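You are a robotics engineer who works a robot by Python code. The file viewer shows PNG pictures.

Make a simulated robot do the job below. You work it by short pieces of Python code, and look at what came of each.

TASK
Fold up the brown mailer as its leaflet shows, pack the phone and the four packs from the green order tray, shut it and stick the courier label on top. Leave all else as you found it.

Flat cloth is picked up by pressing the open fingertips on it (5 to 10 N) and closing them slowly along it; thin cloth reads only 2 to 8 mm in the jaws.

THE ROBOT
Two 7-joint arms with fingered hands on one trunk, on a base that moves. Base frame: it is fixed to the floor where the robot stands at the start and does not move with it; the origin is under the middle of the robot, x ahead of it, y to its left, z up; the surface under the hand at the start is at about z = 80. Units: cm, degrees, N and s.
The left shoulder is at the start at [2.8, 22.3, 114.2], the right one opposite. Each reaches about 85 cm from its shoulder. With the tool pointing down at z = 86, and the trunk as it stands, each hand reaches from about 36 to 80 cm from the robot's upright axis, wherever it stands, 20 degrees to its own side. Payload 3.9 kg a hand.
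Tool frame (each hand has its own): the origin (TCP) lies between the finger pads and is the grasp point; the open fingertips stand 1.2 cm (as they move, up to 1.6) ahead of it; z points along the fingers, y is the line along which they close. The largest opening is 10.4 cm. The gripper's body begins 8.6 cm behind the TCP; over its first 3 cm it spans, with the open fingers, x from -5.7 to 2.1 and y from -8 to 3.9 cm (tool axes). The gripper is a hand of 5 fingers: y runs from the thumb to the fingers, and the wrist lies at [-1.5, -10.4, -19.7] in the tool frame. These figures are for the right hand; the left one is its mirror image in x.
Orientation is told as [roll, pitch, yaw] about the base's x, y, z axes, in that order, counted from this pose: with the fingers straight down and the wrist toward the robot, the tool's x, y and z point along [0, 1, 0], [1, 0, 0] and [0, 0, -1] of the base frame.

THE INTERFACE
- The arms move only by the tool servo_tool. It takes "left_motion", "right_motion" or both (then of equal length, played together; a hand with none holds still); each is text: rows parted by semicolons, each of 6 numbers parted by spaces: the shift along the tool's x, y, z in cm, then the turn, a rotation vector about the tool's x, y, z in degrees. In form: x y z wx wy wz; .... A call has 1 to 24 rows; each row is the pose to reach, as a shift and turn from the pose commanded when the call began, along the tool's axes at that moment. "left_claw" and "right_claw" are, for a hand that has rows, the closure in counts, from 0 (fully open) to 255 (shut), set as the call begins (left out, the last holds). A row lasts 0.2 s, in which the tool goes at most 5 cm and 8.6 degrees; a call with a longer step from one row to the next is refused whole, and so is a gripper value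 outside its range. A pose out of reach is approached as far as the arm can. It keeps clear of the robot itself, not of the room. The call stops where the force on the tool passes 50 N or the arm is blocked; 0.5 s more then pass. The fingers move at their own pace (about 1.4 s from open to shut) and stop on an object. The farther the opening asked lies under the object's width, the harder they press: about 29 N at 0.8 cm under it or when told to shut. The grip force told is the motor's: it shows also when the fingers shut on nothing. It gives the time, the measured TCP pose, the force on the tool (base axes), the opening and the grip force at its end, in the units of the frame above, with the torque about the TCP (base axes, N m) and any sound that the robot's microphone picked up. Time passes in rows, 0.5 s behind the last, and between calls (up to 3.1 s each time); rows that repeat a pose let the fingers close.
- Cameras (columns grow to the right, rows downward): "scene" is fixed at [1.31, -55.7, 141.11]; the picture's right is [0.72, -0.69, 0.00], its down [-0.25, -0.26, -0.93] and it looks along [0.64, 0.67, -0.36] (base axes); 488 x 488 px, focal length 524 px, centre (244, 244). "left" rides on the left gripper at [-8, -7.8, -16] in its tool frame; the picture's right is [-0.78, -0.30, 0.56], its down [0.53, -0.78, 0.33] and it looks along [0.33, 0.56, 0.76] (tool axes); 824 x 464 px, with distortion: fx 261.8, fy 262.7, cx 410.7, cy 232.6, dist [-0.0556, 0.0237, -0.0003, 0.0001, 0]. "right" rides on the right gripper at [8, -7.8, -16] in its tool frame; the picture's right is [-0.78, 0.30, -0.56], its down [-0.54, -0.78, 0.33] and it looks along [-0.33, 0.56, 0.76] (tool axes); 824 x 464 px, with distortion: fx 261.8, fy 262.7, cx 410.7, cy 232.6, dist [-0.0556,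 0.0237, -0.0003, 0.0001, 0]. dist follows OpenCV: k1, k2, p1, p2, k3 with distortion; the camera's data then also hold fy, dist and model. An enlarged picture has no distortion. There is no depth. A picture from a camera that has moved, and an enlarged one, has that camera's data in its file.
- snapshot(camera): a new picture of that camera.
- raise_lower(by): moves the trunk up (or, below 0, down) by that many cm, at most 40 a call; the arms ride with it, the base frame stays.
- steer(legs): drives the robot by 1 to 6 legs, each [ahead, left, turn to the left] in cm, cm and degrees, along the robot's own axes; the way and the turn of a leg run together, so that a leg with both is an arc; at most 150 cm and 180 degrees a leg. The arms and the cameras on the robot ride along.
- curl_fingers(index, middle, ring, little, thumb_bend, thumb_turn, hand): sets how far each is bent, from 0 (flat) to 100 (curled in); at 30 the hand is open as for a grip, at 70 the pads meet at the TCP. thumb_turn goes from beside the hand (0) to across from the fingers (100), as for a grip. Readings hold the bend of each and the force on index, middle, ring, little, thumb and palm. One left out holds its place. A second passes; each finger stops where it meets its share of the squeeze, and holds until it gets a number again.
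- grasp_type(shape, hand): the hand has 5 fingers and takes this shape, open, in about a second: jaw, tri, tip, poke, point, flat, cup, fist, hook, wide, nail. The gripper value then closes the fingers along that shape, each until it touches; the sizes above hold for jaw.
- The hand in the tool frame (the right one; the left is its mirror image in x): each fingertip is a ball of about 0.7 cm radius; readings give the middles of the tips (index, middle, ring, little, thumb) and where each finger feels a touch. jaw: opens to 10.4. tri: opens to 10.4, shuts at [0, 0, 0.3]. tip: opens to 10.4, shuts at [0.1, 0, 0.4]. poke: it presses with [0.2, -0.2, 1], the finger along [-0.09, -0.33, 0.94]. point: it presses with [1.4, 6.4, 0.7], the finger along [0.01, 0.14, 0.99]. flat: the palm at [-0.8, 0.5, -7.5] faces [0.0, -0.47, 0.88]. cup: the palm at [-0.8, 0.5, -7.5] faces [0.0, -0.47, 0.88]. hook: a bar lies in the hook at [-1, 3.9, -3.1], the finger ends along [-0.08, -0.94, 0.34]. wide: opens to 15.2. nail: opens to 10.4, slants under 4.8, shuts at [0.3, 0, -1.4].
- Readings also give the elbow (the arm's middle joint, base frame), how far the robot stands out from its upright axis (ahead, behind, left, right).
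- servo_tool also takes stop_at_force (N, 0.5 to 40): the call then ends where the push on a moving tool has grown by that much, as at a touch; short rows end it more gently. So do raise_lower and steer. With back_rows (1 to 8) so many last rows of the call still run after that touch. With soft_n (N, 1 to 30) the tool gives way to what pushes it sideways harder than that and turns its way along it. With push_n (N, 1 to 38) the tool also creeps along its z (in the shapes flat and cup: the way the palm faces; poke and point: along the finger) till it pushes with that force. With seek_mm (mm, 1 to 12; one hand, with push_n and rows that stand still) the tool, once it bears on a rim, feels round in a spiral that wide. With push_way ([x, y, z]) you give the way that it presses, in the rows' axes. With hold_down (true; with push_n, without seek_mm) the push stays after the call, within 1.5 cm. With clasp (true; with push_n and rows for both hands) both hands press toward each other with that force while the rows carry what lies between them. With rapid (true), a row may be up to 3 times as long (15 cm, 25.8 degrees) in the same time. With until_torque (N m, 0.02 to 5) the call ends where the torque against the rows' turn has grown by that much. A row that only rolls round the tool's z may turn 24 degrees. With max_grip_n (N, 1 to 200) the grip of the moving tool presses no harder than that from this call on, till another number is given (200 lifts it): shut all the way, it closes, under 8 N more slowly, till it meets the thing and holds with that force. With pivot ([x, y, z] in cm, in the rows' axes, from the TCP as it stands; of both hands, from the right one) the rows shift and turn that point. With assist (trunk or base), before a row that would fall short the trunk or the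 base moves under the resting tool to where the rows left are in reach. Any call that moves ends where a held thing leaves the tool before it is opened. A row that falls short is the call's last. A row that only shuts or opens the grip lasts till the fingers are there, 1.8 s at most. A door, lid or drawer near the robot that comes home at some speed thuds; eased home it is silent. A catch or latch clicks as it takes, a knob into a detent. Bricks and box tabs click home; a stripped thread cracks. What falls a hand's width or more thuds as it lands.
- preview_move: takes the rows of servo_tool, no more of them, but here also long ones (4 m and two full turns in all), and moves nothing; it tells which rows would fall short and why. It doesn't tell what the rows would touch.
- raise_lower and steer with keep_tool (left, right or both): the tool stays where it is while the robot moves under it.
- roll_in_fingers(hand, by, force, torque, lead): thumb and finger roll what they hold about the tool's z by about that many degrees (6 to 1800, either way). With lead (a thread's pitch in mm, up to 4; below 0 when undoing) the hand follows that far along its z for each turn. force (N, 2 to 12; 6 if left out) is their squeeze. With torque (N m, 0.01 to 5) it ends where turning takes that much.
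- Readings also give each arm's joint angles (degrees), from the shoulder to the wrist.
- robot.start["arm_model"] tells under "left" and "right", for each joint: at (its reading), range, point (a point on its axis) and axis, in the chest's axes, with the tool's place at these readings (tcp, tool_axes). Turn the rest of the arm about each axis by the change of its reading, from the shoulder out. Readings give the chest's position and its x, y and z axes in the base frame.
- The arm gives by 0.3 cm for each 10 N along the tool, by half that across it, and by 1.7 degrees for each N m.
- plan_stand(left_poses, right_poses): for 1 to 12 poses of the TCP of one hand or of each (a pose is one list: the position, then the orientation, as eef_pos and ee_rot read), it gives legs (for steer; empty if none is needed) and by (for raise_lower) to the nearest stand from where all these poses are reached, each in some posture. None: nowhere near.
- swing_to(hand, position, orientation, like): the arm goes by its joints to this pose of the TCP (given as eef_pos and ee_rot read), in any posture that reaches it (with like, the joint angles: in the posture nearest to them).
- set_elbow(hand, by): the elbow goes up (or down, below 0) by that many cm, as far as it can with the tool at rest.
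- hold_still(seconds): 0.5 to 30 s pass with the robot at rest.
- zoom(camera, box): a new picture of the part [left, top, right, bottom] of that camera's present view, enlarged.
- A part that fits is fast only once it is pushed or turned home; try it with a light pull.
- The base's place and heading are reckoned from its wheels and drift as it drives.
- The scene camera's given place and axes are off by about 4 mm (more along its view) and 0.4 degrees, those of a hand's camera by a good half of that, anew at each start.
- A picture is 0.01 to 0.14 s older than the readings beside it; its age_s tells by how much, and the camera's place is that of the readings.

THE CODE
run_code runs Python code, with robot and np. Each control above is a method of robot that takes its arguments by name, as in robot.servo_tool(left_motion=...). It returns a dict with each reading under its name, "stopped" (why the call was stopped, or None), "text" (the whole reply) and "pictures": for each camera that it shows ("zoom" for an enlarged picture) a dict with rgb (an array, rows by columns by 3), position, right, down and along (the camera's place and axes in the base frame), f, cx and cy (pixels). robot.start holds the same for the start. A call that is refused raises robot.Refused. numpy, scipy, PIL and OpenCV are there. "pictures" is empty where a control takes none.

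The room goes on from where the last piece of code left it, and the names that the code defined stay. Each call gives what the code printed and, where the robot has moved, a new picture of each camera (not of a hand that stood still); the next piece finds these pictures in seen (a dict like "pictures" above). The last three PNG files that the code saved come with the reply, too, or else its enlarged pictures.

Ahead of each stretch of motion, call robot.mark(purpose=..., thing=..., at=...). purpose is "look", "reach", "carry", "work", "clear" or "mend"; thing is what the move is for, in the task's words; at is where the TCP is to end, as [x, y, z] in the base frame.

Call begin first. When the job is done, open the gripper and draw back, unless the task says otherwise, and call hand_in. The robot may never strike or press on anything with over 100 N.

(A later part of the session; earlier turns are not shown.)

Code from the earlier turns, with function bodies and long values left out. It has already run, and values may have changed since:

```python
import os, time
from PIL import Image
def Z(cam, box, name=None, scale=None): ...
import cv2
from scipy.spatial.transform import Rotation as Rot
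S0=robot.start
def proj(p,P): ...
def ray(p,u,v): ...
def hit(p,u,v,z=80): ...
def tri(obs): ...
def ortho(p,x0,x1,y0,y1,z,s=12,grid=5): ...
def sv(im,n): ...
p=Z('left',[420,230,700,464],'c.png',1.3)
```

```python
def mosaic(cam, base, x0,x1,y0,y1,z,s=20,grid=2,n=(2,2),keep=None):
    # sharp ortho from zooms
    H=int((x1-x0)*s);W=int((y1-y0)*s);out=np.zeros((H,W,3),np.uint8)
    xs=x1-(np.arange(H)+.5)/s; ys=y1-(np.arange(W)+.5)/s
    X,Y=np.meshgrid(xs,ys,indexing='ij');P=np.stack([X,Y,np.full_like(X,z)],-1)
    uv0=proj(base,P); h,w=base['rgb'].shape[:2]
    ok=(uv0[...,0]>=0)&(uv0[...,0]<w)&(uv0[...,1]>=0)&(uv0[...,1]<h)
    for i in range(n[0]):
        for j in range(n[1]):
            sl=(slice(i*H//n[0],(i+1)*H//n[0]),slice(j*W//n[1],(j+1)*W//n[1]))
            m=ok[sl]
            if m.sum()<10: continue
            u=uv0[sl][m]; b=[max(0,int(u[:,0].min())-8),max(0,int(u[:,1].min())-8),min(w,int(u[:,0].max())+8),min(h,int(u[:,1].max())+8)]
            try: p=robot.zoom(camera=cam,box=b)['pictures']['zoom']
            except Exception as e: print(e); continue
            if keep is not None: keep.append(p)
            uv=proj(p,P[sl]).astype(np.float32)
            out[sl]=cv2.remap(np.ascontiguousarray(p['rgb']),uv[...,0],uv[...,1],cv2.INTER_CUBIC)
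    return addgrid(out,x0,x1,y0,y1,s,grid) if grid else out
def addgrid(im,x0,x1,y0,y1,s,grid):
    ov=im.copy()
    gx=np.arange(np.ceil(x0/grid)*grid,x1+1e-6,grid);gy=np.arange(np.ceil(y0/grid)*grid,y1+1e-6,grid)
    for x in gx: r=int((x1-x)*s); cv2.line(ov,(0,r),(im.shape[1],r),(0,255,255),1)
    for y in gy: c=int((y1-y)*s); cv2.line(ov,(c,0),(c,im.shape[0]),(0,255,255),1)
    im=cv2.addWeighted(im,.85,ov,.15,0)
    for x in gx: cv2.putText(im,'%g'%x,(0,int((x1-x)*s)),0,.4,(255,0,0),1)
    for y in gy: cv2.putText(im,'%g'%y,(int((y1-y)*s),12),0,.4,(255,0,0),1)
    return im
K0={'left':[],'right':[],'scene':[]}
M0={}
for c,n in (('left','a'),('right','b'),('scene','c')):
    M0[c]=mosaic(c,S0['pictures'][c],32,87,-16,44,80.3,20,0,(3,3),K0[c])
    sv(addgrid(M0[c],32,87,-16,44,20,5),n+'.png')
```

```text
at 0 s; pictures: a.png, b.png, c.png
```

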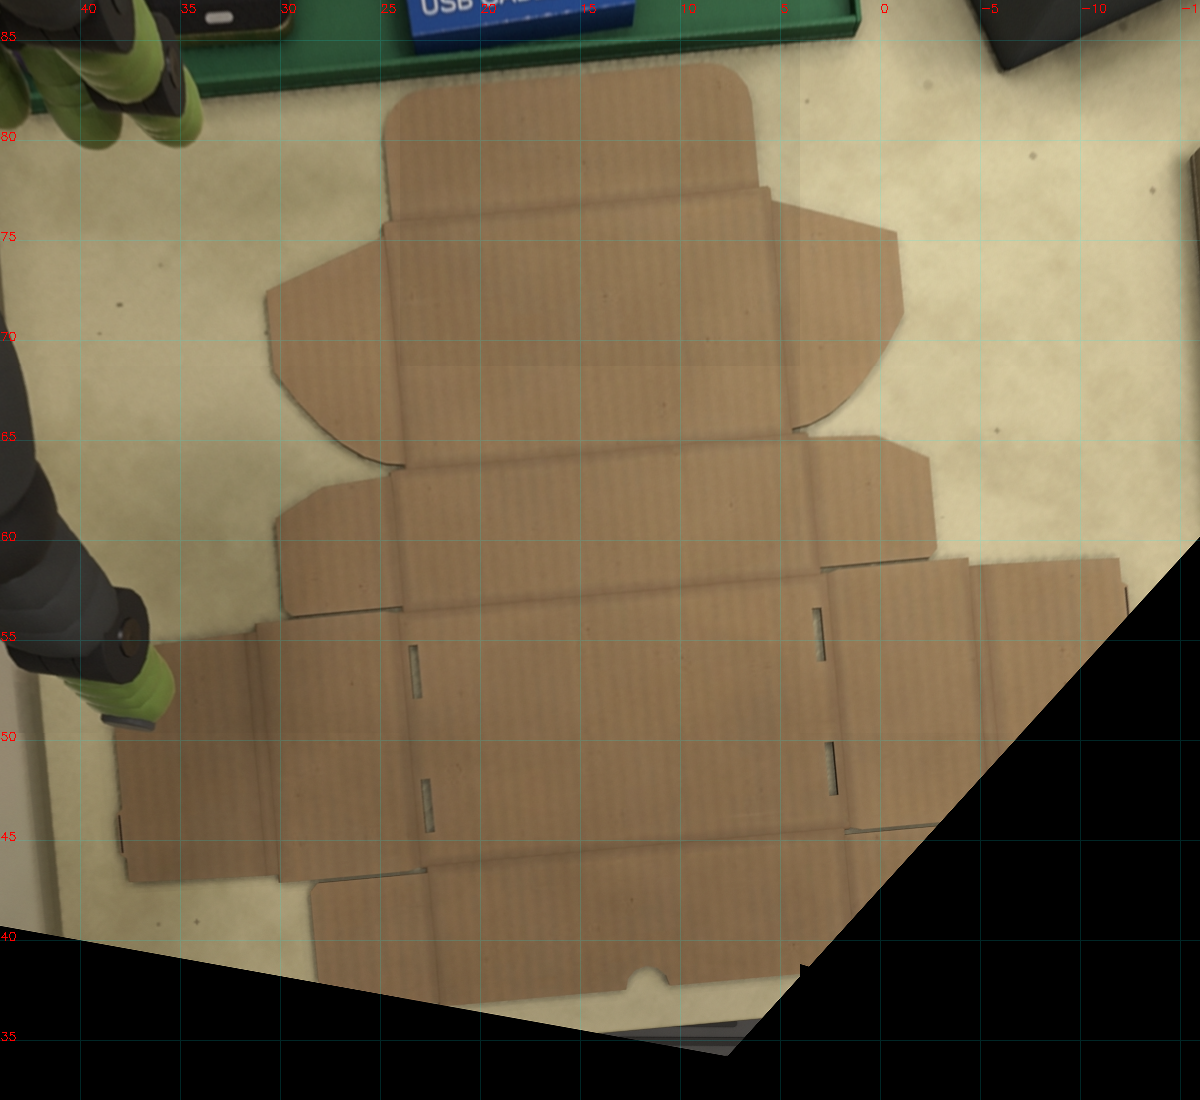

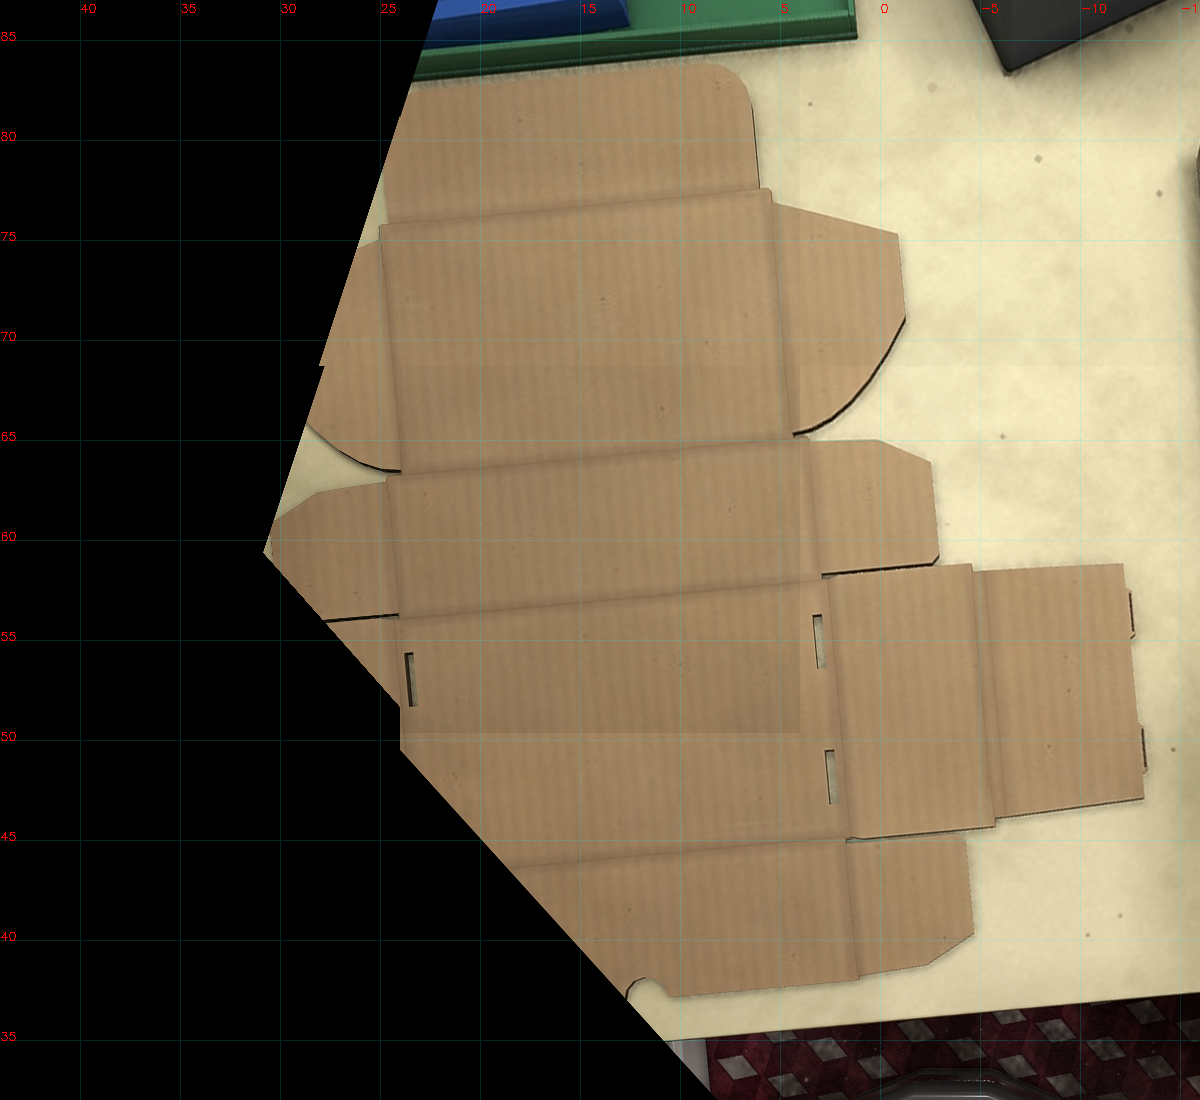

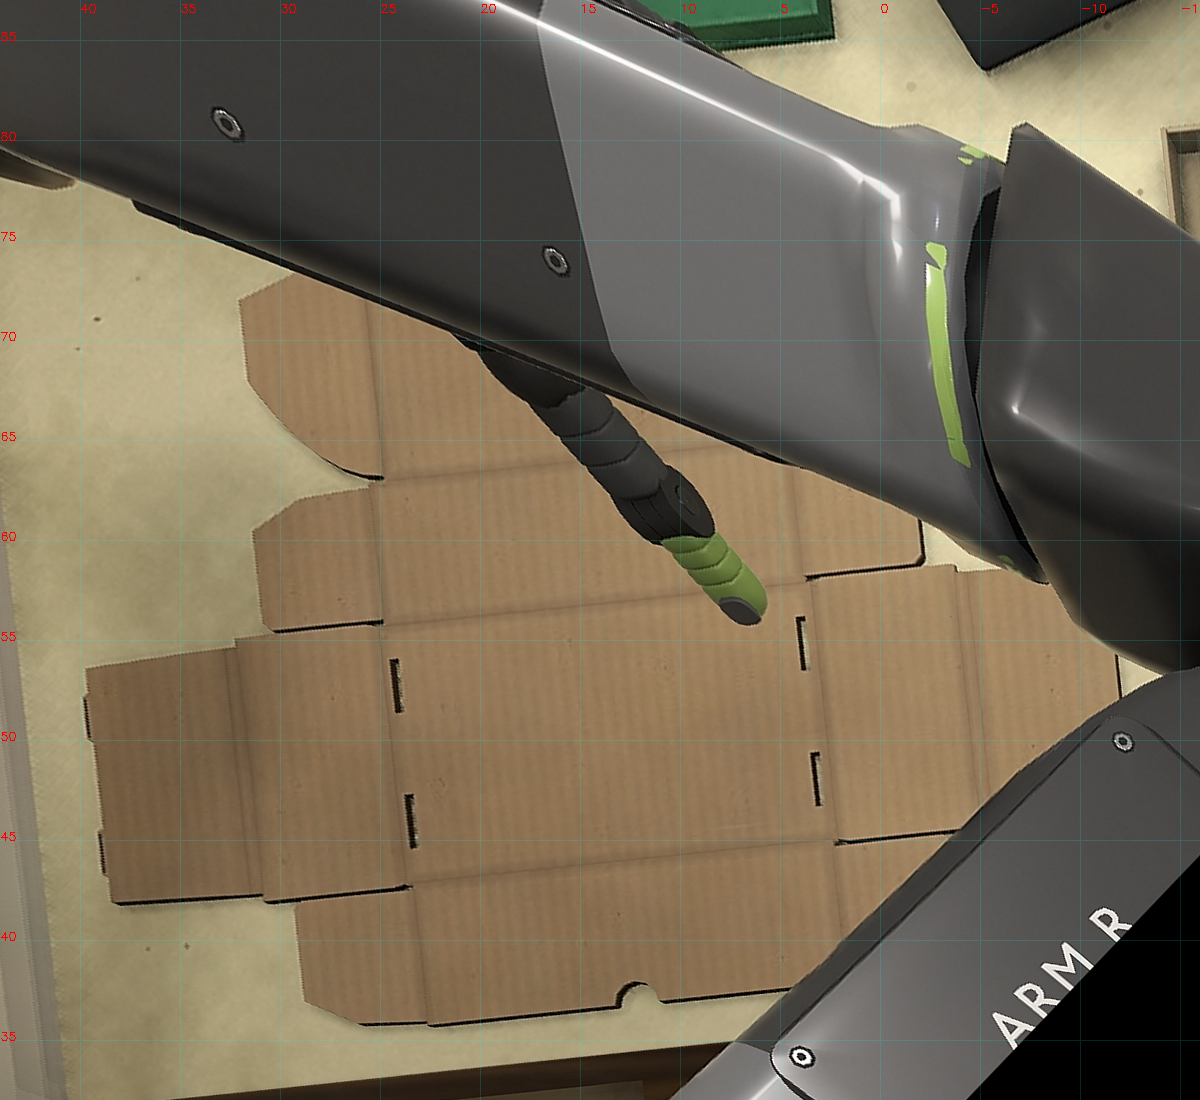

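```python
pa=Z('scene',[150,130,310,290],'a.png',2)
pb=Z('left',[150,60,450,260],'b.png',1.3)
pc=Z('right',[340,170,520,400],'c.png',1.3)
r=robot.preview_move(left_motion='0 0 5 0 0 0'); print(r)
```

```text
{'stopped': None, 'text': 'every row is in reach\nleft fingertips at the last pose, as now bent (base frame): [[60.7, 24.4, 99.8], [60.8, 26.1, 99.7], [60.9, 27.8, 100.1], [60.6, 29.3, 102.0], [49.0, 25.0, 99.9]]', 'every row is in reach': '', 'left fingertips at the last pose, as now bent (base frame)': [[60.7, 24.4, 99.8], [60.8, 26.1, 99.7], [60.9, 27.8, 100.1], [60.6, 29.3, 102.0], [49.0, 25.0, 99.9]], 'pictures': {}}
at 0 s; pictures: scene, a.png, b.png, c.png
```

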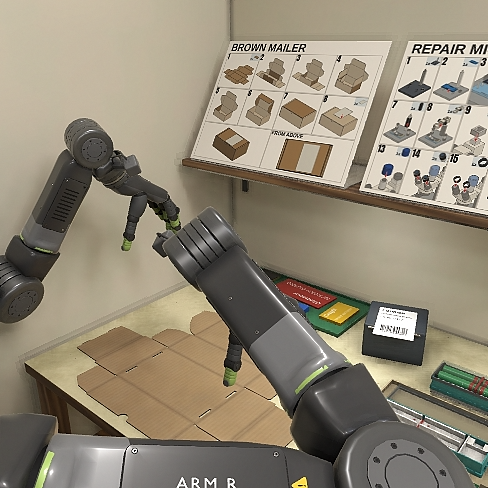

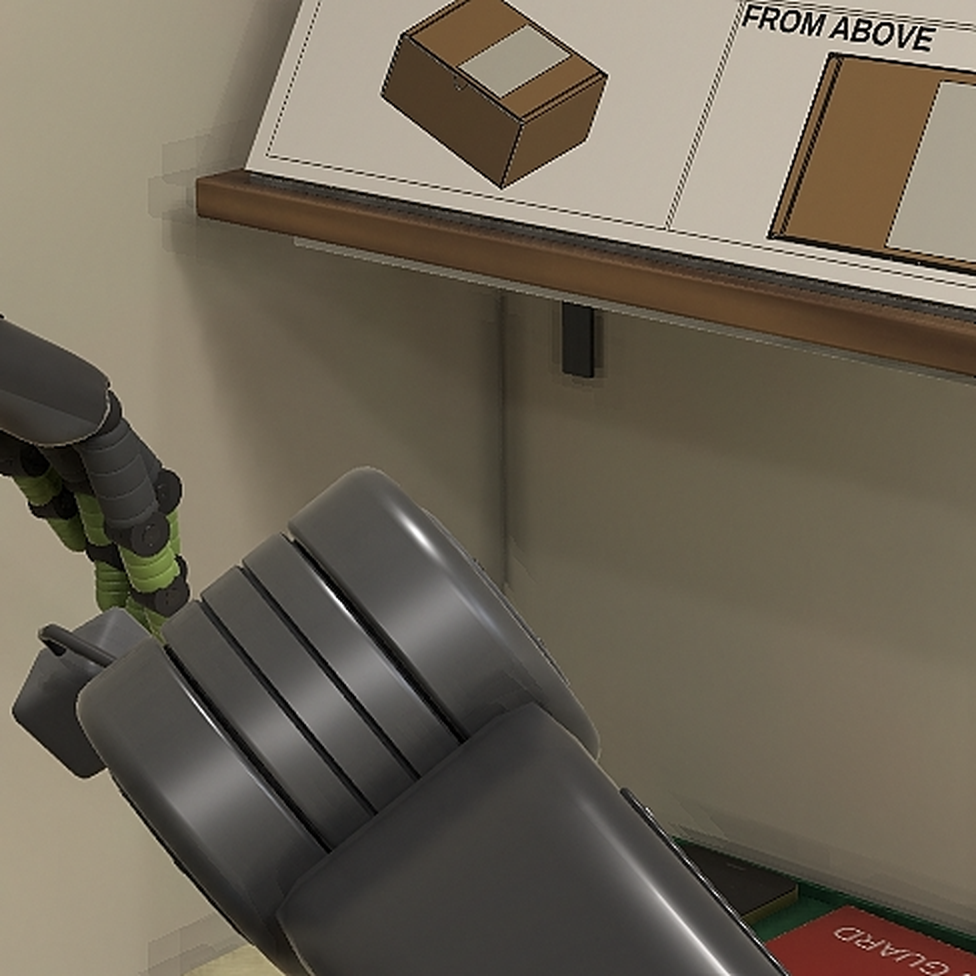

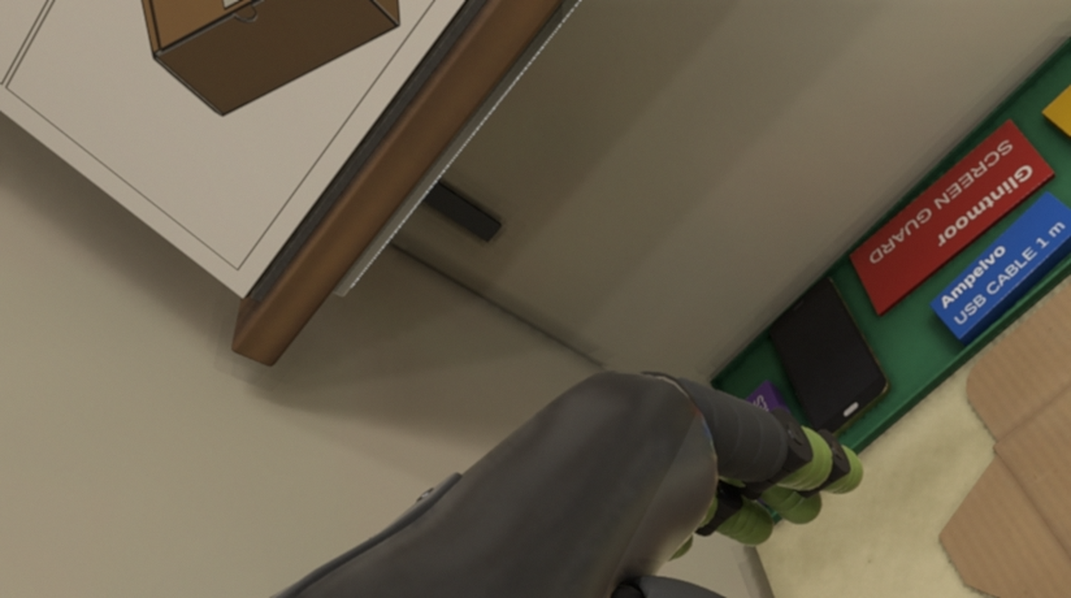

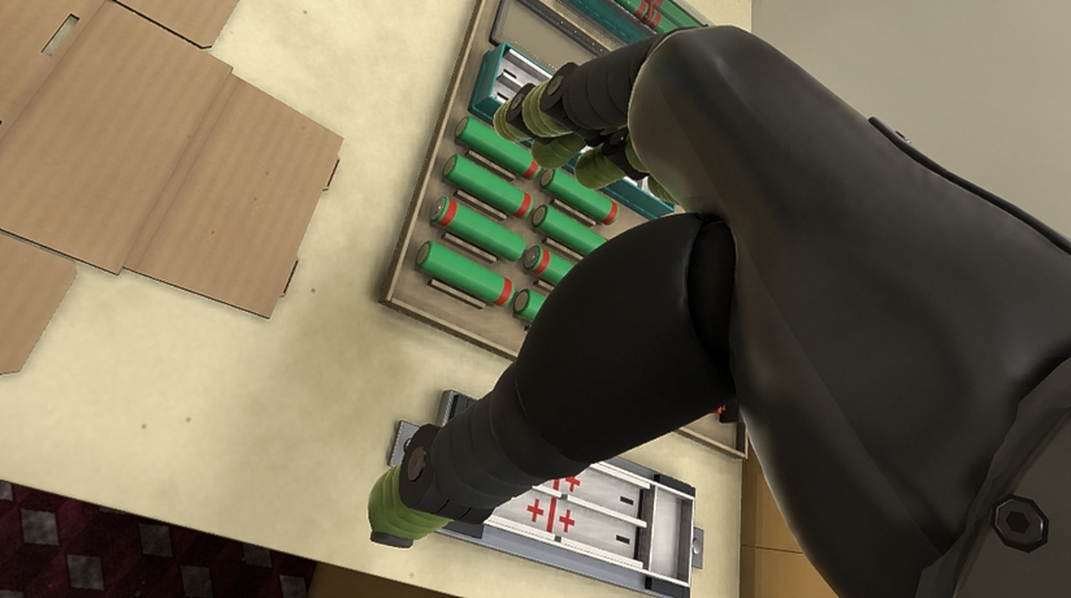

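```python
print('shelf corner bottom',tri([(pa,197/2,216/2),(pb,272/1.3,366/1.3)]))
print('shelf corner top',tri([(pa,196/2,178/2),(pb,233/1.3,348/1.3)]))
print('leaflet corner',tri([(pa,245/2,168/2),(pb,245/1.3,298/1.3)]))
print('bracket',tri([(pa,578/2,376/2),(pb,494/1.3,232/1.3)]))
def plane_hit_line(p1,uv1,p2,uv2):
    o1,d1=ray(p1,*uv1);o2,d2=ray(p2,*uv2)
    t=np.linalg.solve(np.array([d1[:2],-d2[:2]]).T,(o2-o1)[:2]);return o1+t[0]*d1,o2+t[1]*d2
print('room corner',plane_hit_line(pa,(504/2,450/2),pb,(500/1.3,307/1.3)))
Z('right',[350,335,410,395],'a.png',1.2)
Z('left',[405,325,475,385],'b.png',1.2)
Z('scene',[95,160,195,260],'c.png',2)
```

```text
shelf corner bottom (array([ 72.93062899,  39.75575686, 114.15072536]), [0.32, 0.32])
shelf corner top (array([ 73.23756697,  40.03191085, 115.38742266]), [0.44, 0.44])
leaflet corner (array([ 74.81113987,  39.04619108, 115.67444049]), [0.45, 0.45])
bracket (array([ 94.39383004,  41.49996522, 103.70365945]), [0.1, 0.1])
room corner (array([93.89231477, 45.73746468, 99.62807494]), array([ 93.89231477,  45.73746468, 100.41394676]))
at 0 s; pictures: a.png, b.png, c.png
```

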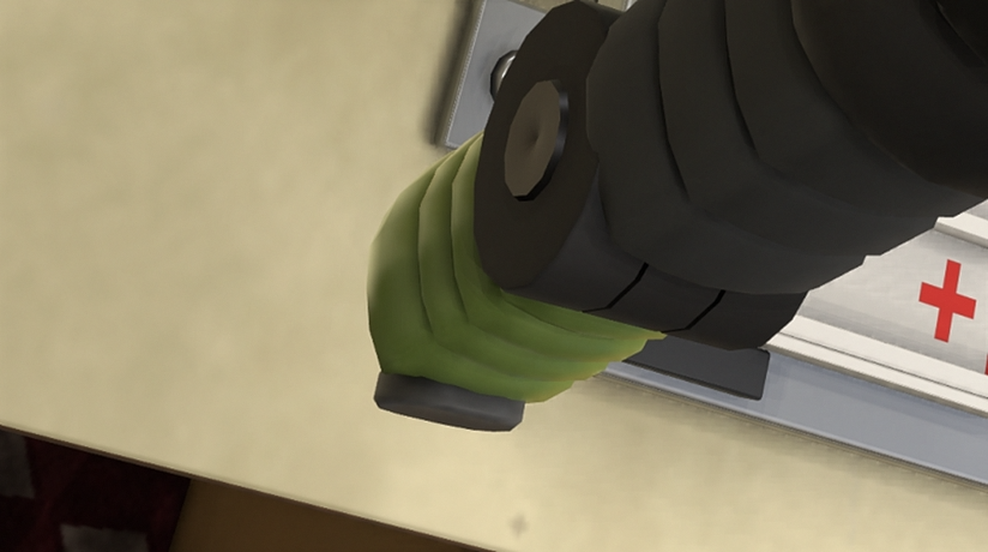

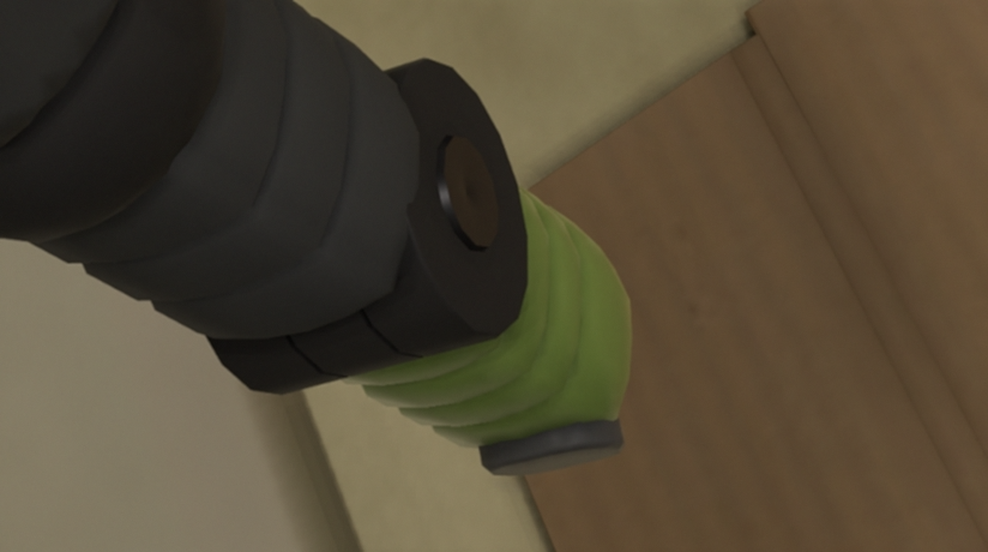

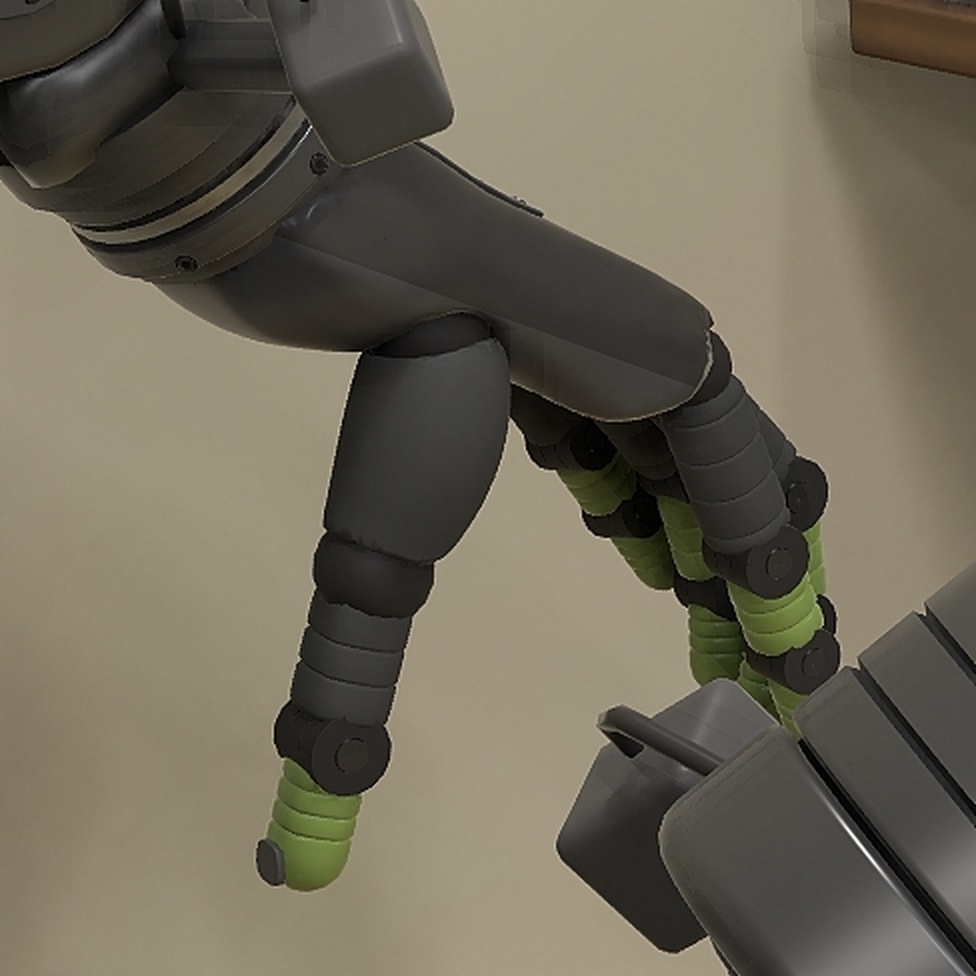

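```python
from scipy.optimize import least_squares
R0=np.array([[0,1,0],[1,0,0],[0,0,-1.]]).T
def Rrpy(rpy): return Rot.from_euler('xyz',rpy,degrees=True).as_matrix()@R0
def rpyR(R): return Rot.from_matrix(R@R0.T).as_euler('xyz',degrees=True)
def rv(a,deg): a=np.array(a,float); return Rot.from_rotvec(a/np.linalg.norm(a)*np.radians(deg)).as_matrix()
AM=S0['arm_model']
def fk(h,q,st):
    m=AM[h];R=np.eye(3);t=np.zeros(3);pts=[]
    for i in range(7):
        p=np.array(m['point'][i]);pts.append(R@p+t)
        Ri=rv(m['axis'][i],q[i]-m['at'][i]); t=t+R@(p-Ri@p); R=R@Ri
    C=np.array(st['chest axes']).T;c=np.array(st['chest position'])
    return C@(R@np.array(m['tcp'])+t)+c, C@R@np.array(m['tool_axes']).T,[C@p+c for p in pts]
for h in ('left','right'):
    p,R,pts=fk(h,S0[h+'_joint angles'],S0);print(p.round(1),rpyR(R).round(1));print(np.round(pts,1))
for (u,v) in [(150,372),(215,410),(60,392),(225,460)]:
    print([hit(S0['pictures']['right'],u,v,z).round(1) for z in (0,15,30)])
print([hit(S0['pictures']['right'],u,v,80).round(1) for u,v in [(0,302),(345,387),(508,425),(515,165)]])
print(robot.plan_stand(left_poses=[[90,38,82,0,0,5]],right_poses=[[90,6,82,0,0,5]]))
Z('right',[0,290,380,464],'a.png',1.3)
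Z('scene',[0,330,158,488],'b.png',1.5)
```

```text
[ 54.8  25.  105.2] [ 0.1 -0.1 -0.1]
[[  2.9  15.3 114.2]
 [  2.9  22.3 114.2]
 [ 10.5  26.  109.4]
 [ 29.6  34.4  99.6]
 [ 35.5  32.3 107.2]
 [ 44.4  26.5 124.9]
 [ 47.7  26.5 120.5]]
[ 45.2 -14.  100.3] [-0.   0.1 -0.1]
[[  2.9 -15.4 114.2]
 [  2.9 -22.3 114.2]
 [ 10.  -29.  112.8]
 [ 27.9 -43.2 110. ]
 [ 31.4 -34.6 113.3]
 [ 34.7 -15.5 120.1]
 [ 38.1 -15.5 115.7]]
[array([23.7,  7.3,  0. ]), array([25.5,  5.6, 15. ]), array([27.2,  3.9, 30. ])]
[array([ 19.4, -14.6,   0. ]), array([ 21.8, -13.5,  15. ]), array([ 24.1, -12.3,  30. ])]
[array([15.5, 20.4,  0. ]), array([18.3, 17. , 15. ]), array([21.1, 13.6, 30. ])]
[array([  8.8, -25.1,   0. ]), array([ 12.5, -22.6,  15. ]), array([ 16.1, -20.1,  30. ])]
[array([35. ,  9.7, 80. ]), array([ 37.7, -20.8,  80. ]), array([ 41. , -52.8,  80. ]), array([107.6, -46.7,  80. ])]
{'stopped': None, 'text': 'legs: None\nby: None', 'legs': None, 'by': None, 'pictures': {}}
at 0 s; pictures: scene, a.png, b.png
```

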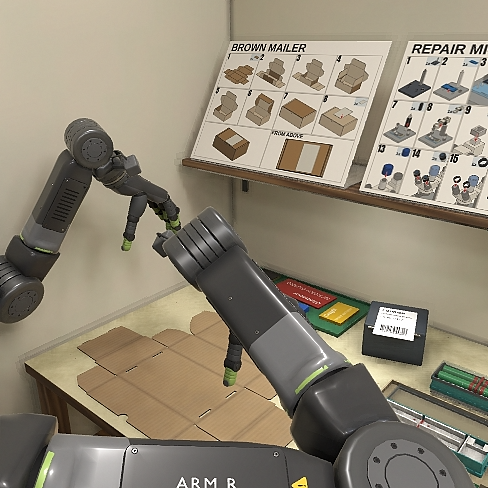

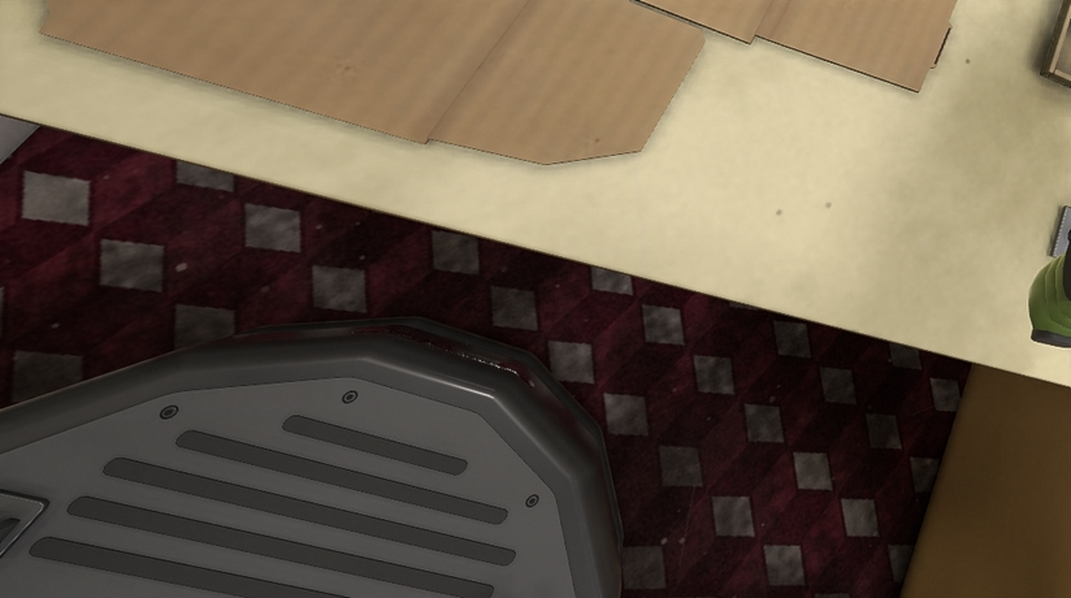

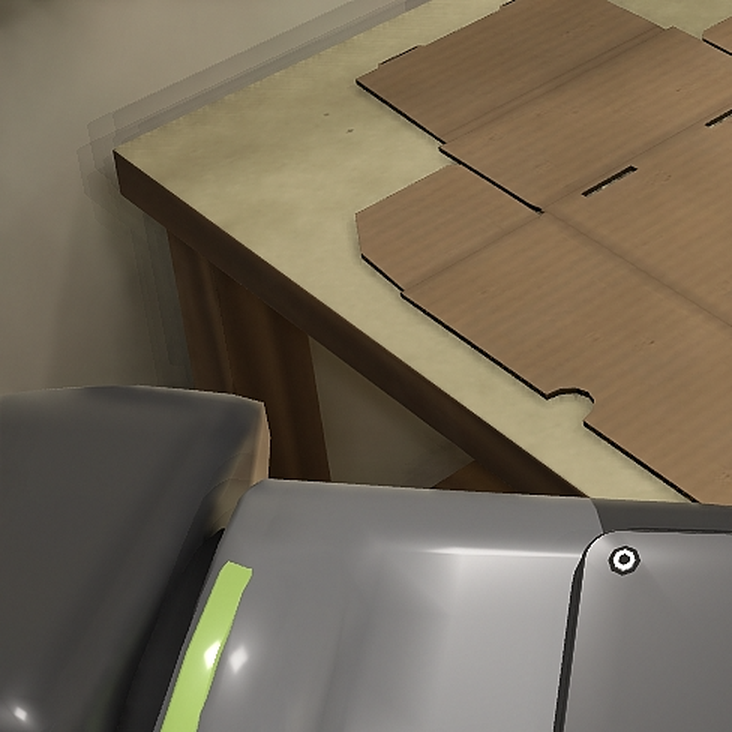

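```python
ph=Z('scene',[95,160,195,260])
pL=np.array(S0['left_eef_pos']);RL=Rrpy(S0['left_ee_rot'])
def onplane(p,u,v,P,n):
    o,d=ray(p,u,v);return o+d*((P-o)@n)/(d@n)
tipw=pL+RL@np.array(S0['left_fingertips'][4]);print('thumb tip px',proj(ph,tipw)*2)
off=np.array([312,852])-proj(ph,tipw)*2;print(off)
for nm,(u,v),x in [('tip',(312,852),0),('IP',(333,745),0),('MCP',(375,575),0),('base',(438,355),0),('nail lo',(272,885),0),('nail hi',(268,840),0),
   ('iMCP',(695,365),-.7),('iPIP',(757,557),-.7),('iDIP',(793,657),-.7),('wristring',(200,170),1.5),('camlo',(345,165),-8)]:
    W=onplane(ph,(u-off[0])/2,(v-off[1])/2,pL+RL[:,0]*x,RL[:,0]);print(nm,(RL.T@(W-pL)).round(2))
print('px per cm',ph['f']*2/((tipw-ph['position'])@ph['along']))
Z('scene',[55,105,195,260],'a.png',2)
Z('scene',[140,195,300,400],'b.png',2)
```

```text
thumb tip px [351.48583459 859.39138822]
[-39.48583459  -7.39138822]
tip [-0.   -5.94  0.12]
IP [-0.   -5.29 -1.91]
MCP [-0.   -4.08 -5.06]
base [-0.   -2.34 -9.07]
nail lo [-0.   -6.86  0.55]
nail hi [-0.   -6.87 -0.38]
iMCP [-0.7   3.09 -7.94]
iPIP [-0.7   4.37 -3.67]
iDIP [-0.7   5.15 -1.34]
wristring [  1.5   -6.22 -13.07]
camlo [ -8.    -8.98 -15.34]
px per cm 51.97174590463264
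at 0 s; pictures: a.png, b.png
```

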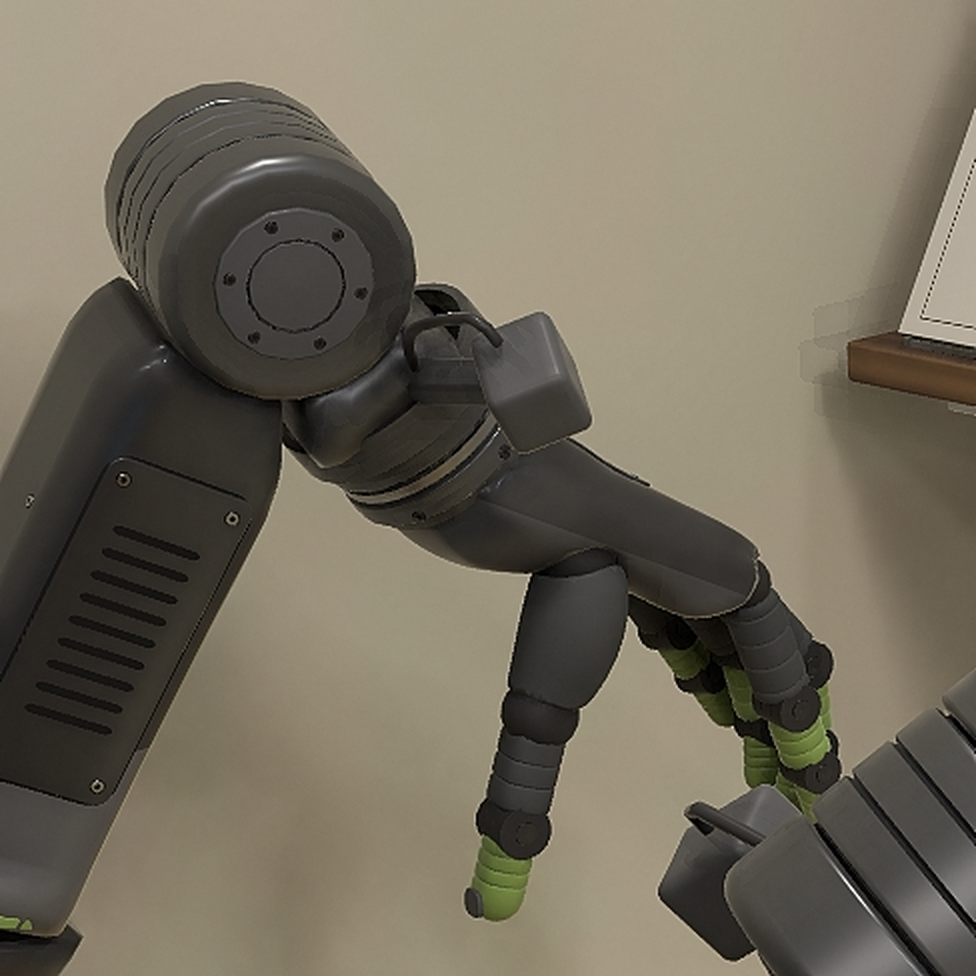

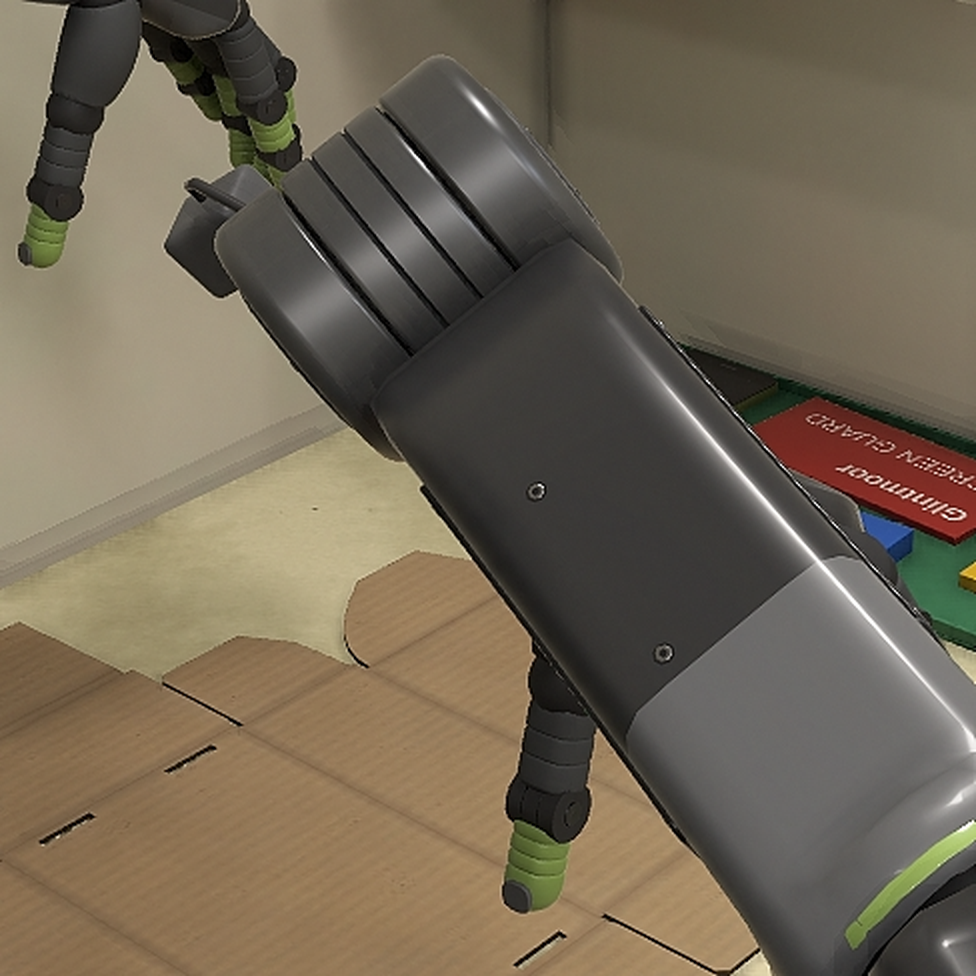

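```python
ST=S0
CMD={h:(np.array(S0[h+'_eef_pos'],float),Rrpy(S0[h+'_ee_rot'])) for h in ('left','right')}
def meas(h): return np.array(ST[h+'_eef_pos'],float),Rrpy(ST[h+'_ee_rot'])
def rows_of(base,poses):
    p0,Rb=base;out=[]
    for p,R in poses:
        d=Rb.T@(np.array(p)-p0);w=np.degrees(Rot.from_matrix(Rb.T@R).as_rotvec())
        out.append(' '.join('%.3f'%x for x in (*d,*w)))
    return '; '.join(out)
def ang(Ra,Rb): return np.degrees(Rot.from_matrix(Ra.T@Rb).magnitude())
def slerp(Ra,Rb,t): return Ra@Rot.from_rotvec(Rot.from_matrix(Ra.T@Rb).as_rotvec()*t).as_matrix()
# hand orientation: yaw (heading of the fingers' side), tilt forward (tool z from down towards heading), roll about heading
def HO(yaw,tilt=0,roll=0): return rv([0,0,1],yaw)@rv([1,0,0],roll)@rv([0,1,0],-tilt)@R0
BOX={'c':np.array([50.7,12.8]),'a':5.0}
ZT=80.0
def W(u,v,z=0):
    a=np.radians(BOX['a']);return np.array([BOX['c'][0]+u*np.cos(a)-v*np.sin(a),BOX['c'][1]+u*np.sin(a)+v*np.cos(a),ZT+z])
def B(P):
    a=np.radians(BOX['a']);P=np.asarray(P,float);d=P[...,:2]-BOX['c']
    return np.stack([d[...,0]*np.cos(a)+d[...,1]*np.sin(a),-d[...,0]*np.sin(a)+d[...,1]*np.cos(a),P[...,2]-ZT],-1)
def HB(yaw,tilt=0,roll=0): return HO(yaw+BOX['a'],tilt,roll)
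def at(P,R,tip): return (np.array(P,float)-R@np.array(tip,float),R)
def prev(**kw):
    a={h+'_motion':rows_of(CMD[h],ps) for h,ps in kw.items()}
    try: r=robot.preview_move(**a);return r['text']
    except Exception as e: return 'REFUSED '+str(e)
TH=np.array([0,-5.9,0.15])
for h,yaws in (('right',(0,20,40)),('left',(0,-20,-40))):
    for y in yaws:
        for tl in (45,58):
            v=-4 if h=='right' else 4
            print(h,y,tl,prev(**{h:[at(W(-14.5,v,6),HB(y,tl),TH),at(W(-14.5,v,1),HB(y,tl),TH),at(W(-4,v,5),HB(y,tl),TH)]}).split('\n')[:-1])
```

```text
right 0 45 ['every row is in reach']
right 0 58 ['right hand would fall short: row 1, 2, 3 (row 1: joint 2, 6 at its end (1 is at the shoulder); short by 3.1 cm and 8.0 degrees; another posture of the arm reaches the last pose; with assist the robot looks for a place from which the rows are in reach)']
right 20 45 ["right hand would fall short: row 1, 2, 3 (row 1: the arm would meet the robot's body; short by 3.6 cm and 7.0 degrees; another posture of the arm reaches the last pose; with assist the robot looks for a place from which the rows are in reach)"]
right 20 58 ['right hand would fall short: row 1, 2, 3 (row 1: joint 3, 5 at its end (1 is at the shoulder); short by 7.2 cm and 18.0 degrees; another posture of the arm reaches the last pose; with assist the robot looks for a place from which the rows are in reach)']
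right 40 45 ['right hand would fall short: row 1, 2, 3 (row 1: joint 5 at its end (1 is at the shoulder); short by 12.4 cm and 29.0 degrees; another posture of the arm reaches the last pose; with assist the robot looks for a place from which the rows are in reach)']
right 40 58 ['right hand would fall short: row 1, 2, 3 (row 1: joint 5 at its end (1 is at the shoulder); short by 14.6 cm and 40.0 degrees; another posture of the arm reaches the last pose; with assist the robot looks for a place from which the rows are in reach)']
left 0 45 ['left hand would fall short: row 1 (row 1: joint 4 at its end (1 is at the shoulder); short by 5.4 cm and 11.0 degrees; another posture of the arm reaches the last pose; with assist the robot looks for a place from which the rows are in reach)']
left 0 58 ['left hand would fall short: row 1 (row 1: joint 4 at its end (1 is at the shoulder); short by 8.6 cm and 22.0 degrees; another posture of the arm reaches the last pose; with assist the robot looks for a place from which the rows are in reach)']
left -20 45 ['every row is in reach']
left -20 58 ['left hand would fall short: row 1 (row 1: joint 4 at its end (1 is at the shoulder); short by 6.9 cm and 17.0 degrees; another posture of the arm reaches the last pose; with assist the robot looks for a place from which the rows are in reach)']
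left -40 45 ['every row is in reach']
left -40 58 ['every row is in reach']
at 0 s; pictures: scene
```

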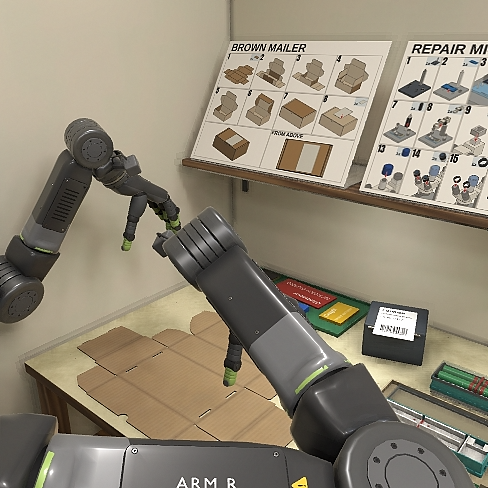

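```python
def fkJ(h,q,st):
    m=AM[h];R=np.eye(3);t=np.zeros(3);pts=[];axs=[]
    for i in range(7):
        p=np.array(m['point'][i]);a=np.array(m['axis'][i]);pts.append(R@p+t);axs.append(R@a)
        Ri=rv(a,q[i]-m['at'][i]); t=t+R@(p-Ri@p); R=R@Ri
    C=np.array(st['chest axes']).T;c=np.array(st['chest position'])
    P=C@(R@np.array(m['tcp'])+t)+c;pts=np.array(pts)@C.T+c;axs=np.array(axs)@C.T
    Rt=C@R@np.array(m['tool_axes']).T
    J=np.vstack([np.cross(axs,P-pts).T,axs.T*20])*np.pi/180
    return P,Rt,pts,axs,J
def ik(h,pose,q0,st=None,it=60,null=None):
    st=st or ST;q=np.array(q0,float);rg=np.array(AM[h]['range'])
    for k in range(it):
        P,R,pts,axs,J=fkJ(h,q,st)
        e=np.r_[pose[0]-P,20*Rot.from_matrix(pose[1]@R.T).as_rotvec()]
        if np.linalg.norm(e)<0.02 and null is None: break
        act=np.ones(7)
        for _ in range(3):
            Ja=J*act;Jp=Ja.T@np.linalg.inv(Ja@Ja.T+1e-4*np.eye(6));dq=Jp@e
            if null is not None and k<it-6: dq=dq+(np.diag(act)-Jp@Ja)@null(q)*act
            m=np.abs(dq).max()
            if m>12: dq*=12/m
            bad=((q+dq<rg[:,0])&(q<=rg[:,0]+1e-6))|((q+dq>rg[:,1])&(q>=rg[:,1]-1e-6))
            if not (bad&(act>0)).any(): break
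            act[bad]=0
        q=np.clip(q+dq,rg[:,0],rg[:,1])
    P,R,pts,axs,J=fkJ(h,q,st)
    return q,np.linalg.norm(np.r_[pose[0]-P,20*Rot.from_matrix(pose[1]@R.T).as_rotvec()]),pts
def family(h,pose,st=None,q3s=(-90,-60,-30,0,30),flip=False):
    st=st or ST;rg=np.array(AM[h]['range'])
    for q3 in q3s:
        best=None
        for seed in ([30,20,q3,90,0,-50,0],[30,20,q3,90,70,-50,60],[30,20,q3,90,-70,-50,-60],[30,20,q3,90,0,40,0]):
            def f(x):
                q=np.r_[x[:2],q3,x[2:]];P,R,*_=fkJ(h,q,st);return np.r_[pose[0]-P,20*Rot.from_matrix(pose[1]@R.T).as_rotvec()]
            idx=[0,1,3,4,5,6]
            s=least_squares(f,np.array(seed,float)[idx],bounds=(rg[idx,0],rg[idx,1]),max_nfev=40)
            if best is None or s.cost<best.cost-1e-3: best=s
            if s.cost<1e-3: break
        q=np.r_[best.x[:2],q3,best.x[2:]];print('  ',q.round(0),'err %.1f'%np.sqrt(2*best.cost),'elbow',fkJ(h,q,st)[2][3].round(0))
def wall_y(x): return 45.7-(93.9-x)*np.tan(np.radians(5))
t0=time.time()
for nm,h,pose in [('R front 20/50','right',at(W(-14.5,-4,1),HB(20,50),TH)),('R front 0/50','right',at(W(-14.5,-4,1),HB(0,50),TH)),('R front 35/55','right',at(W(-14.5,-4,1),HB(35,55),TH)),
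   ('L hold','left',(W(2,3,1.3),HB(-40,10))),('L hold2','left',(W(2,3,1.3),HB(-70,10))),('R side','right',at(W(0,-26,1),HB(90,50),TH)),('R lid','right',at(W(24,-13,1),HB(90,50),TH))]:
    print(nm);family(h,pose)
print(time.time()-t0)
```

```text
R front 20/50
   [ 40.  20. -90. 117. -48. -69.  83.] err 0.0 elbow [ 22. -32.  89.]
   [ 11.  12. -60. 117. -52. -45.  59.] err 0.0 elbow [  8. -28.  82.]
   [-19. -19. -30. 117.   1. -18. -28.] err 0.0 elbow [ -8. -11.  85.]
   [ -12.  -23.    0.  112. -110.   51.   95.] err 9.5 elbow [ -4. -10.  85.]
   [ 10. -23.  30.  86. -99.  86.  83.] err 19.6 elbow [  8. -10.  84.]
R front 0/50
   [ 37.   9. -90. 110. -53. -92.  81.] err 0.0 elbow [ 21. -26.  87.]
   [  4.   0. -60. 110. -72. -59.  64.] err 0.0 elbow [  4. -21.  81.]
   [-24. -23. -30. 112. -82.  -9.  51.] err 2.8 elbow [-9. -9. 87.]
   [-17. -23.   0. 111. -99.  39.  84.] err 13.3 elbow [ -6. -10.  85.]
   [  5. -23.  30.  87. -90.  78.  75.] err 23.0 elbow [  5. -10.  84.]
R front 35/55
   [ 42.  28. -90. 117. -55. -49.  93.] err 0.0 elbow [ 21. -36.  91.]
   [ 15.  21. -60. 117. -48. -27.  65.] err 0.0 elbow [ 10. -33.  84.]
   [-11.  -5. -30. 117.  36. -20. -45.] err 0.0 elbow [ -4. -19.  82.]
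   [ -10.  -23.    0.  110. -107.   58.   92.] err 6.3 elbow [ -2. -10.  84.]
   [ 14. -23.  30.  80. -98.  93.  80.] err 16.7 elbow [ 10. -10.  84.]
L hold
   [ 72.  53. -90. 104.  49. -33.  32.] err 0.0 elbow [ 23.  47. 106.]
   [ 50.  49. -60. 104.  50. -45.  17.] err 0.0 elbow [20. 46. 99.]
   [ 31.  35. -30. 104.  46. -61.  -1.] err 0.0 elbow [17. 40. 91.]
   [ 23.   6.   0. 104.  30. -82. -28.] err 0.0 elbow [16. 26. 84.]
   [ 32. -23.  30. 102.   9. -94. -60.] err 0.7 elbow [19. 10. 88.]
L hold2
   [ 75.  50. -90.  88. 111. -36. -45.] err 0.0 elbow [ 24.  46. 107.]
   [ 55.  46. -60.  88.  93. -50. -41.] err 0.0 elbow [ 22.  45. 100.]
   [ 39.  34. -30.  88.  76. -69. -43.] err 0.0 elbow [20. 40. 93.]
   [ 32.  11.   0.  88.  52. -92. -54.] err 0.0 elbow [20. 28. 87.]
   [  39.  -14.   30.   88.   20. -109.  -77.] err 0.0 elbow [23. 15. 89.]
R side
   [ 69.  32. -90.  49.  -5.  76.  67.] err 0.0 elbow [ 29. -38. 102.]
   [  58.   29.  -60.   49.  149.  -80. -102.] err 0.0 elbow [ 27. -37.  98.]
   [ 49.  21. -30.  49. 122. -88. -93.] err 0.0 elbow [ 26. -33.  94.]
   [  46.    9.    0.   49.   94. -101.  -89.] err 0.0 elbow [ 26. -28.  92.]
   [  49.   -3.   30.   49.   64. -115.  -92.] err 0.0 elbow [ 27. -21.  92.]
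R lid
   [ 76.  -2. -90.   7.  -3.  61.  68.] err 11.4 elbow [ 34. -19. 104.]
   [  74.   -3.  -60.    7.  145.  -62. -110.] err 11.4 elbow [ 34. -19. 104.]
   [  73.   -4.  -30.    7.  115.  -63. -108.] err 11.4 elbow [ 34. -19. 104.]
   [  72.   -6.    0.    7.   85.  -65. -108.] err 11.4 elbow [ 34. -19. 104.]
   [  73.   -8.   30.    7.   55.  -67. -109.] err 11.4 elbow [ 34. -19. 104.]
6.964033126831055
at 0 s; pictures: none, as the robot has not moved
```

```python
def mo(c,r): return np.array([87-r/20,44-c/20,80.3])
# (scene px, left px, right px) in the mosaics
C=[((394,660),(413,646),(409,653)),((409,795),(426,780),None),((800,618),(817,608),(817,615)),((815,753),(829,742),(829,751)),
((97,319),(119,305),None),((148,948),(158,924),None),((186,945),(197,922),None),((253,531),(274,520),None),((239,300),(265,291),None),
((956,565),(968,558),(971,563)),((988,69),(1002,70),(1006,74)),((833,37),(857,35),(857,37)),((429,1024),(440,1005),None),((1107,26),(1124,27),(1129,29)),((911,87),(928,85),(932,88))]
obs=[]
for s,l,r in C:
    Pw=mo(*l)+np.array([-.15,0,0]) if r is None else (mo(*l)+mo(*r))/2
    obs.append((Pw,proj(S0['pictures']['scene'],mo(*s))))
def z2s(p,u,v): o,d=ray(p,u,v);return proj(S0['pictures']['scene'],o+d*100)
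obs.append((tipw,z2s(ph,156,426)))
pr_=Z('scene',[140,195,300,400]);tr=np.array(S0['right_eef_pos'])+Rrpy(S0['right_ee_rot'])@np.array(S0['right_fingertips'][4])
obs.append((tr,z2s(pr_,534/2,880/2)))
def cal(p,x):
    q=dict(p);Rm=Rot.from_rotvec(np.radians(x[:3])).as_matrix()
    for k in('right','down','along'): q[k]=Rm@np.array(p[k])
    q['position']=np.array(p['position'])+x[3:];return q
def f(x):
    q=cal(S0['pictures']['scene'],x);return np.r_[np.concatenate([(proj(q,P)-uv)/0.5 for P,uv in obs]),x[:3]/.4,x[3:]/.5]
s=least_squares(f,np.zeros(6));XS=s.x;print(XS.round(2),(s.fun[:-6]*.5).round(1))
def SC(p): return cal(p,XS)
pa2=SC(pa)
print('shelf corner bottom',tri([(pa2,197/2,216/2),(pb,272/1.3,366/1.3)]))
print('shelf corner top',tri([(pa2,196/2,178/2),(pb,233/1.3,348/1.3)]))
print('bracket',tri([(pa2,578/2,376/2),(pb,494/1.3,232/1.3)]))
print('room corner',plane_hit_line(pa2,(504/2,450/2),pb,(500/1.3,307/1.3)))
print('shelf right end',hit(S0['pictures']['right'],676,145,113.3))
print('table corner',hit(SC(S0['pictures']['scene']),24.5,363,80))
```

```text
[ 0.04  0.14 -0.55  0.34  0.21 -0.36] [-0.1  0.1  0.2  0.3  0.4  0.4 -0.1  0.4 -0.1 -0.   0.6 -0.8  0.6 -0.7
 -0.4  0.5 -0.   0.5 -0.1  0.  -1.  -0.1  0.7  0.2  0.4 -0.3  0.2  0.
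 -0.1 -0.1 -1.5 -0.2  0.2 -0. ]
shelf corner bottom (array([ 77.6264039 ,  43.91458502, 112.618664  ]), [0.09, 0.09])
shelf corner top (array([ 77.66947152,  43.89156163, 114.07677554]), [0.14, 0.14])
bracket (array([ 98.15928564,  43.47981072, 102.23347616]), [0.02, 0.02])
room corner (array([98.15396662, 48.3795817 , 97.74798486]), array([98.15396662, 48.3795817 , 98.53711439]))
shelf right end [ 88.32384129 -49.28685624 113.3       ]
table corner [32.48596522 40.02467528 80.        ]
at 0 s; pictures: 066_zoom.png
```

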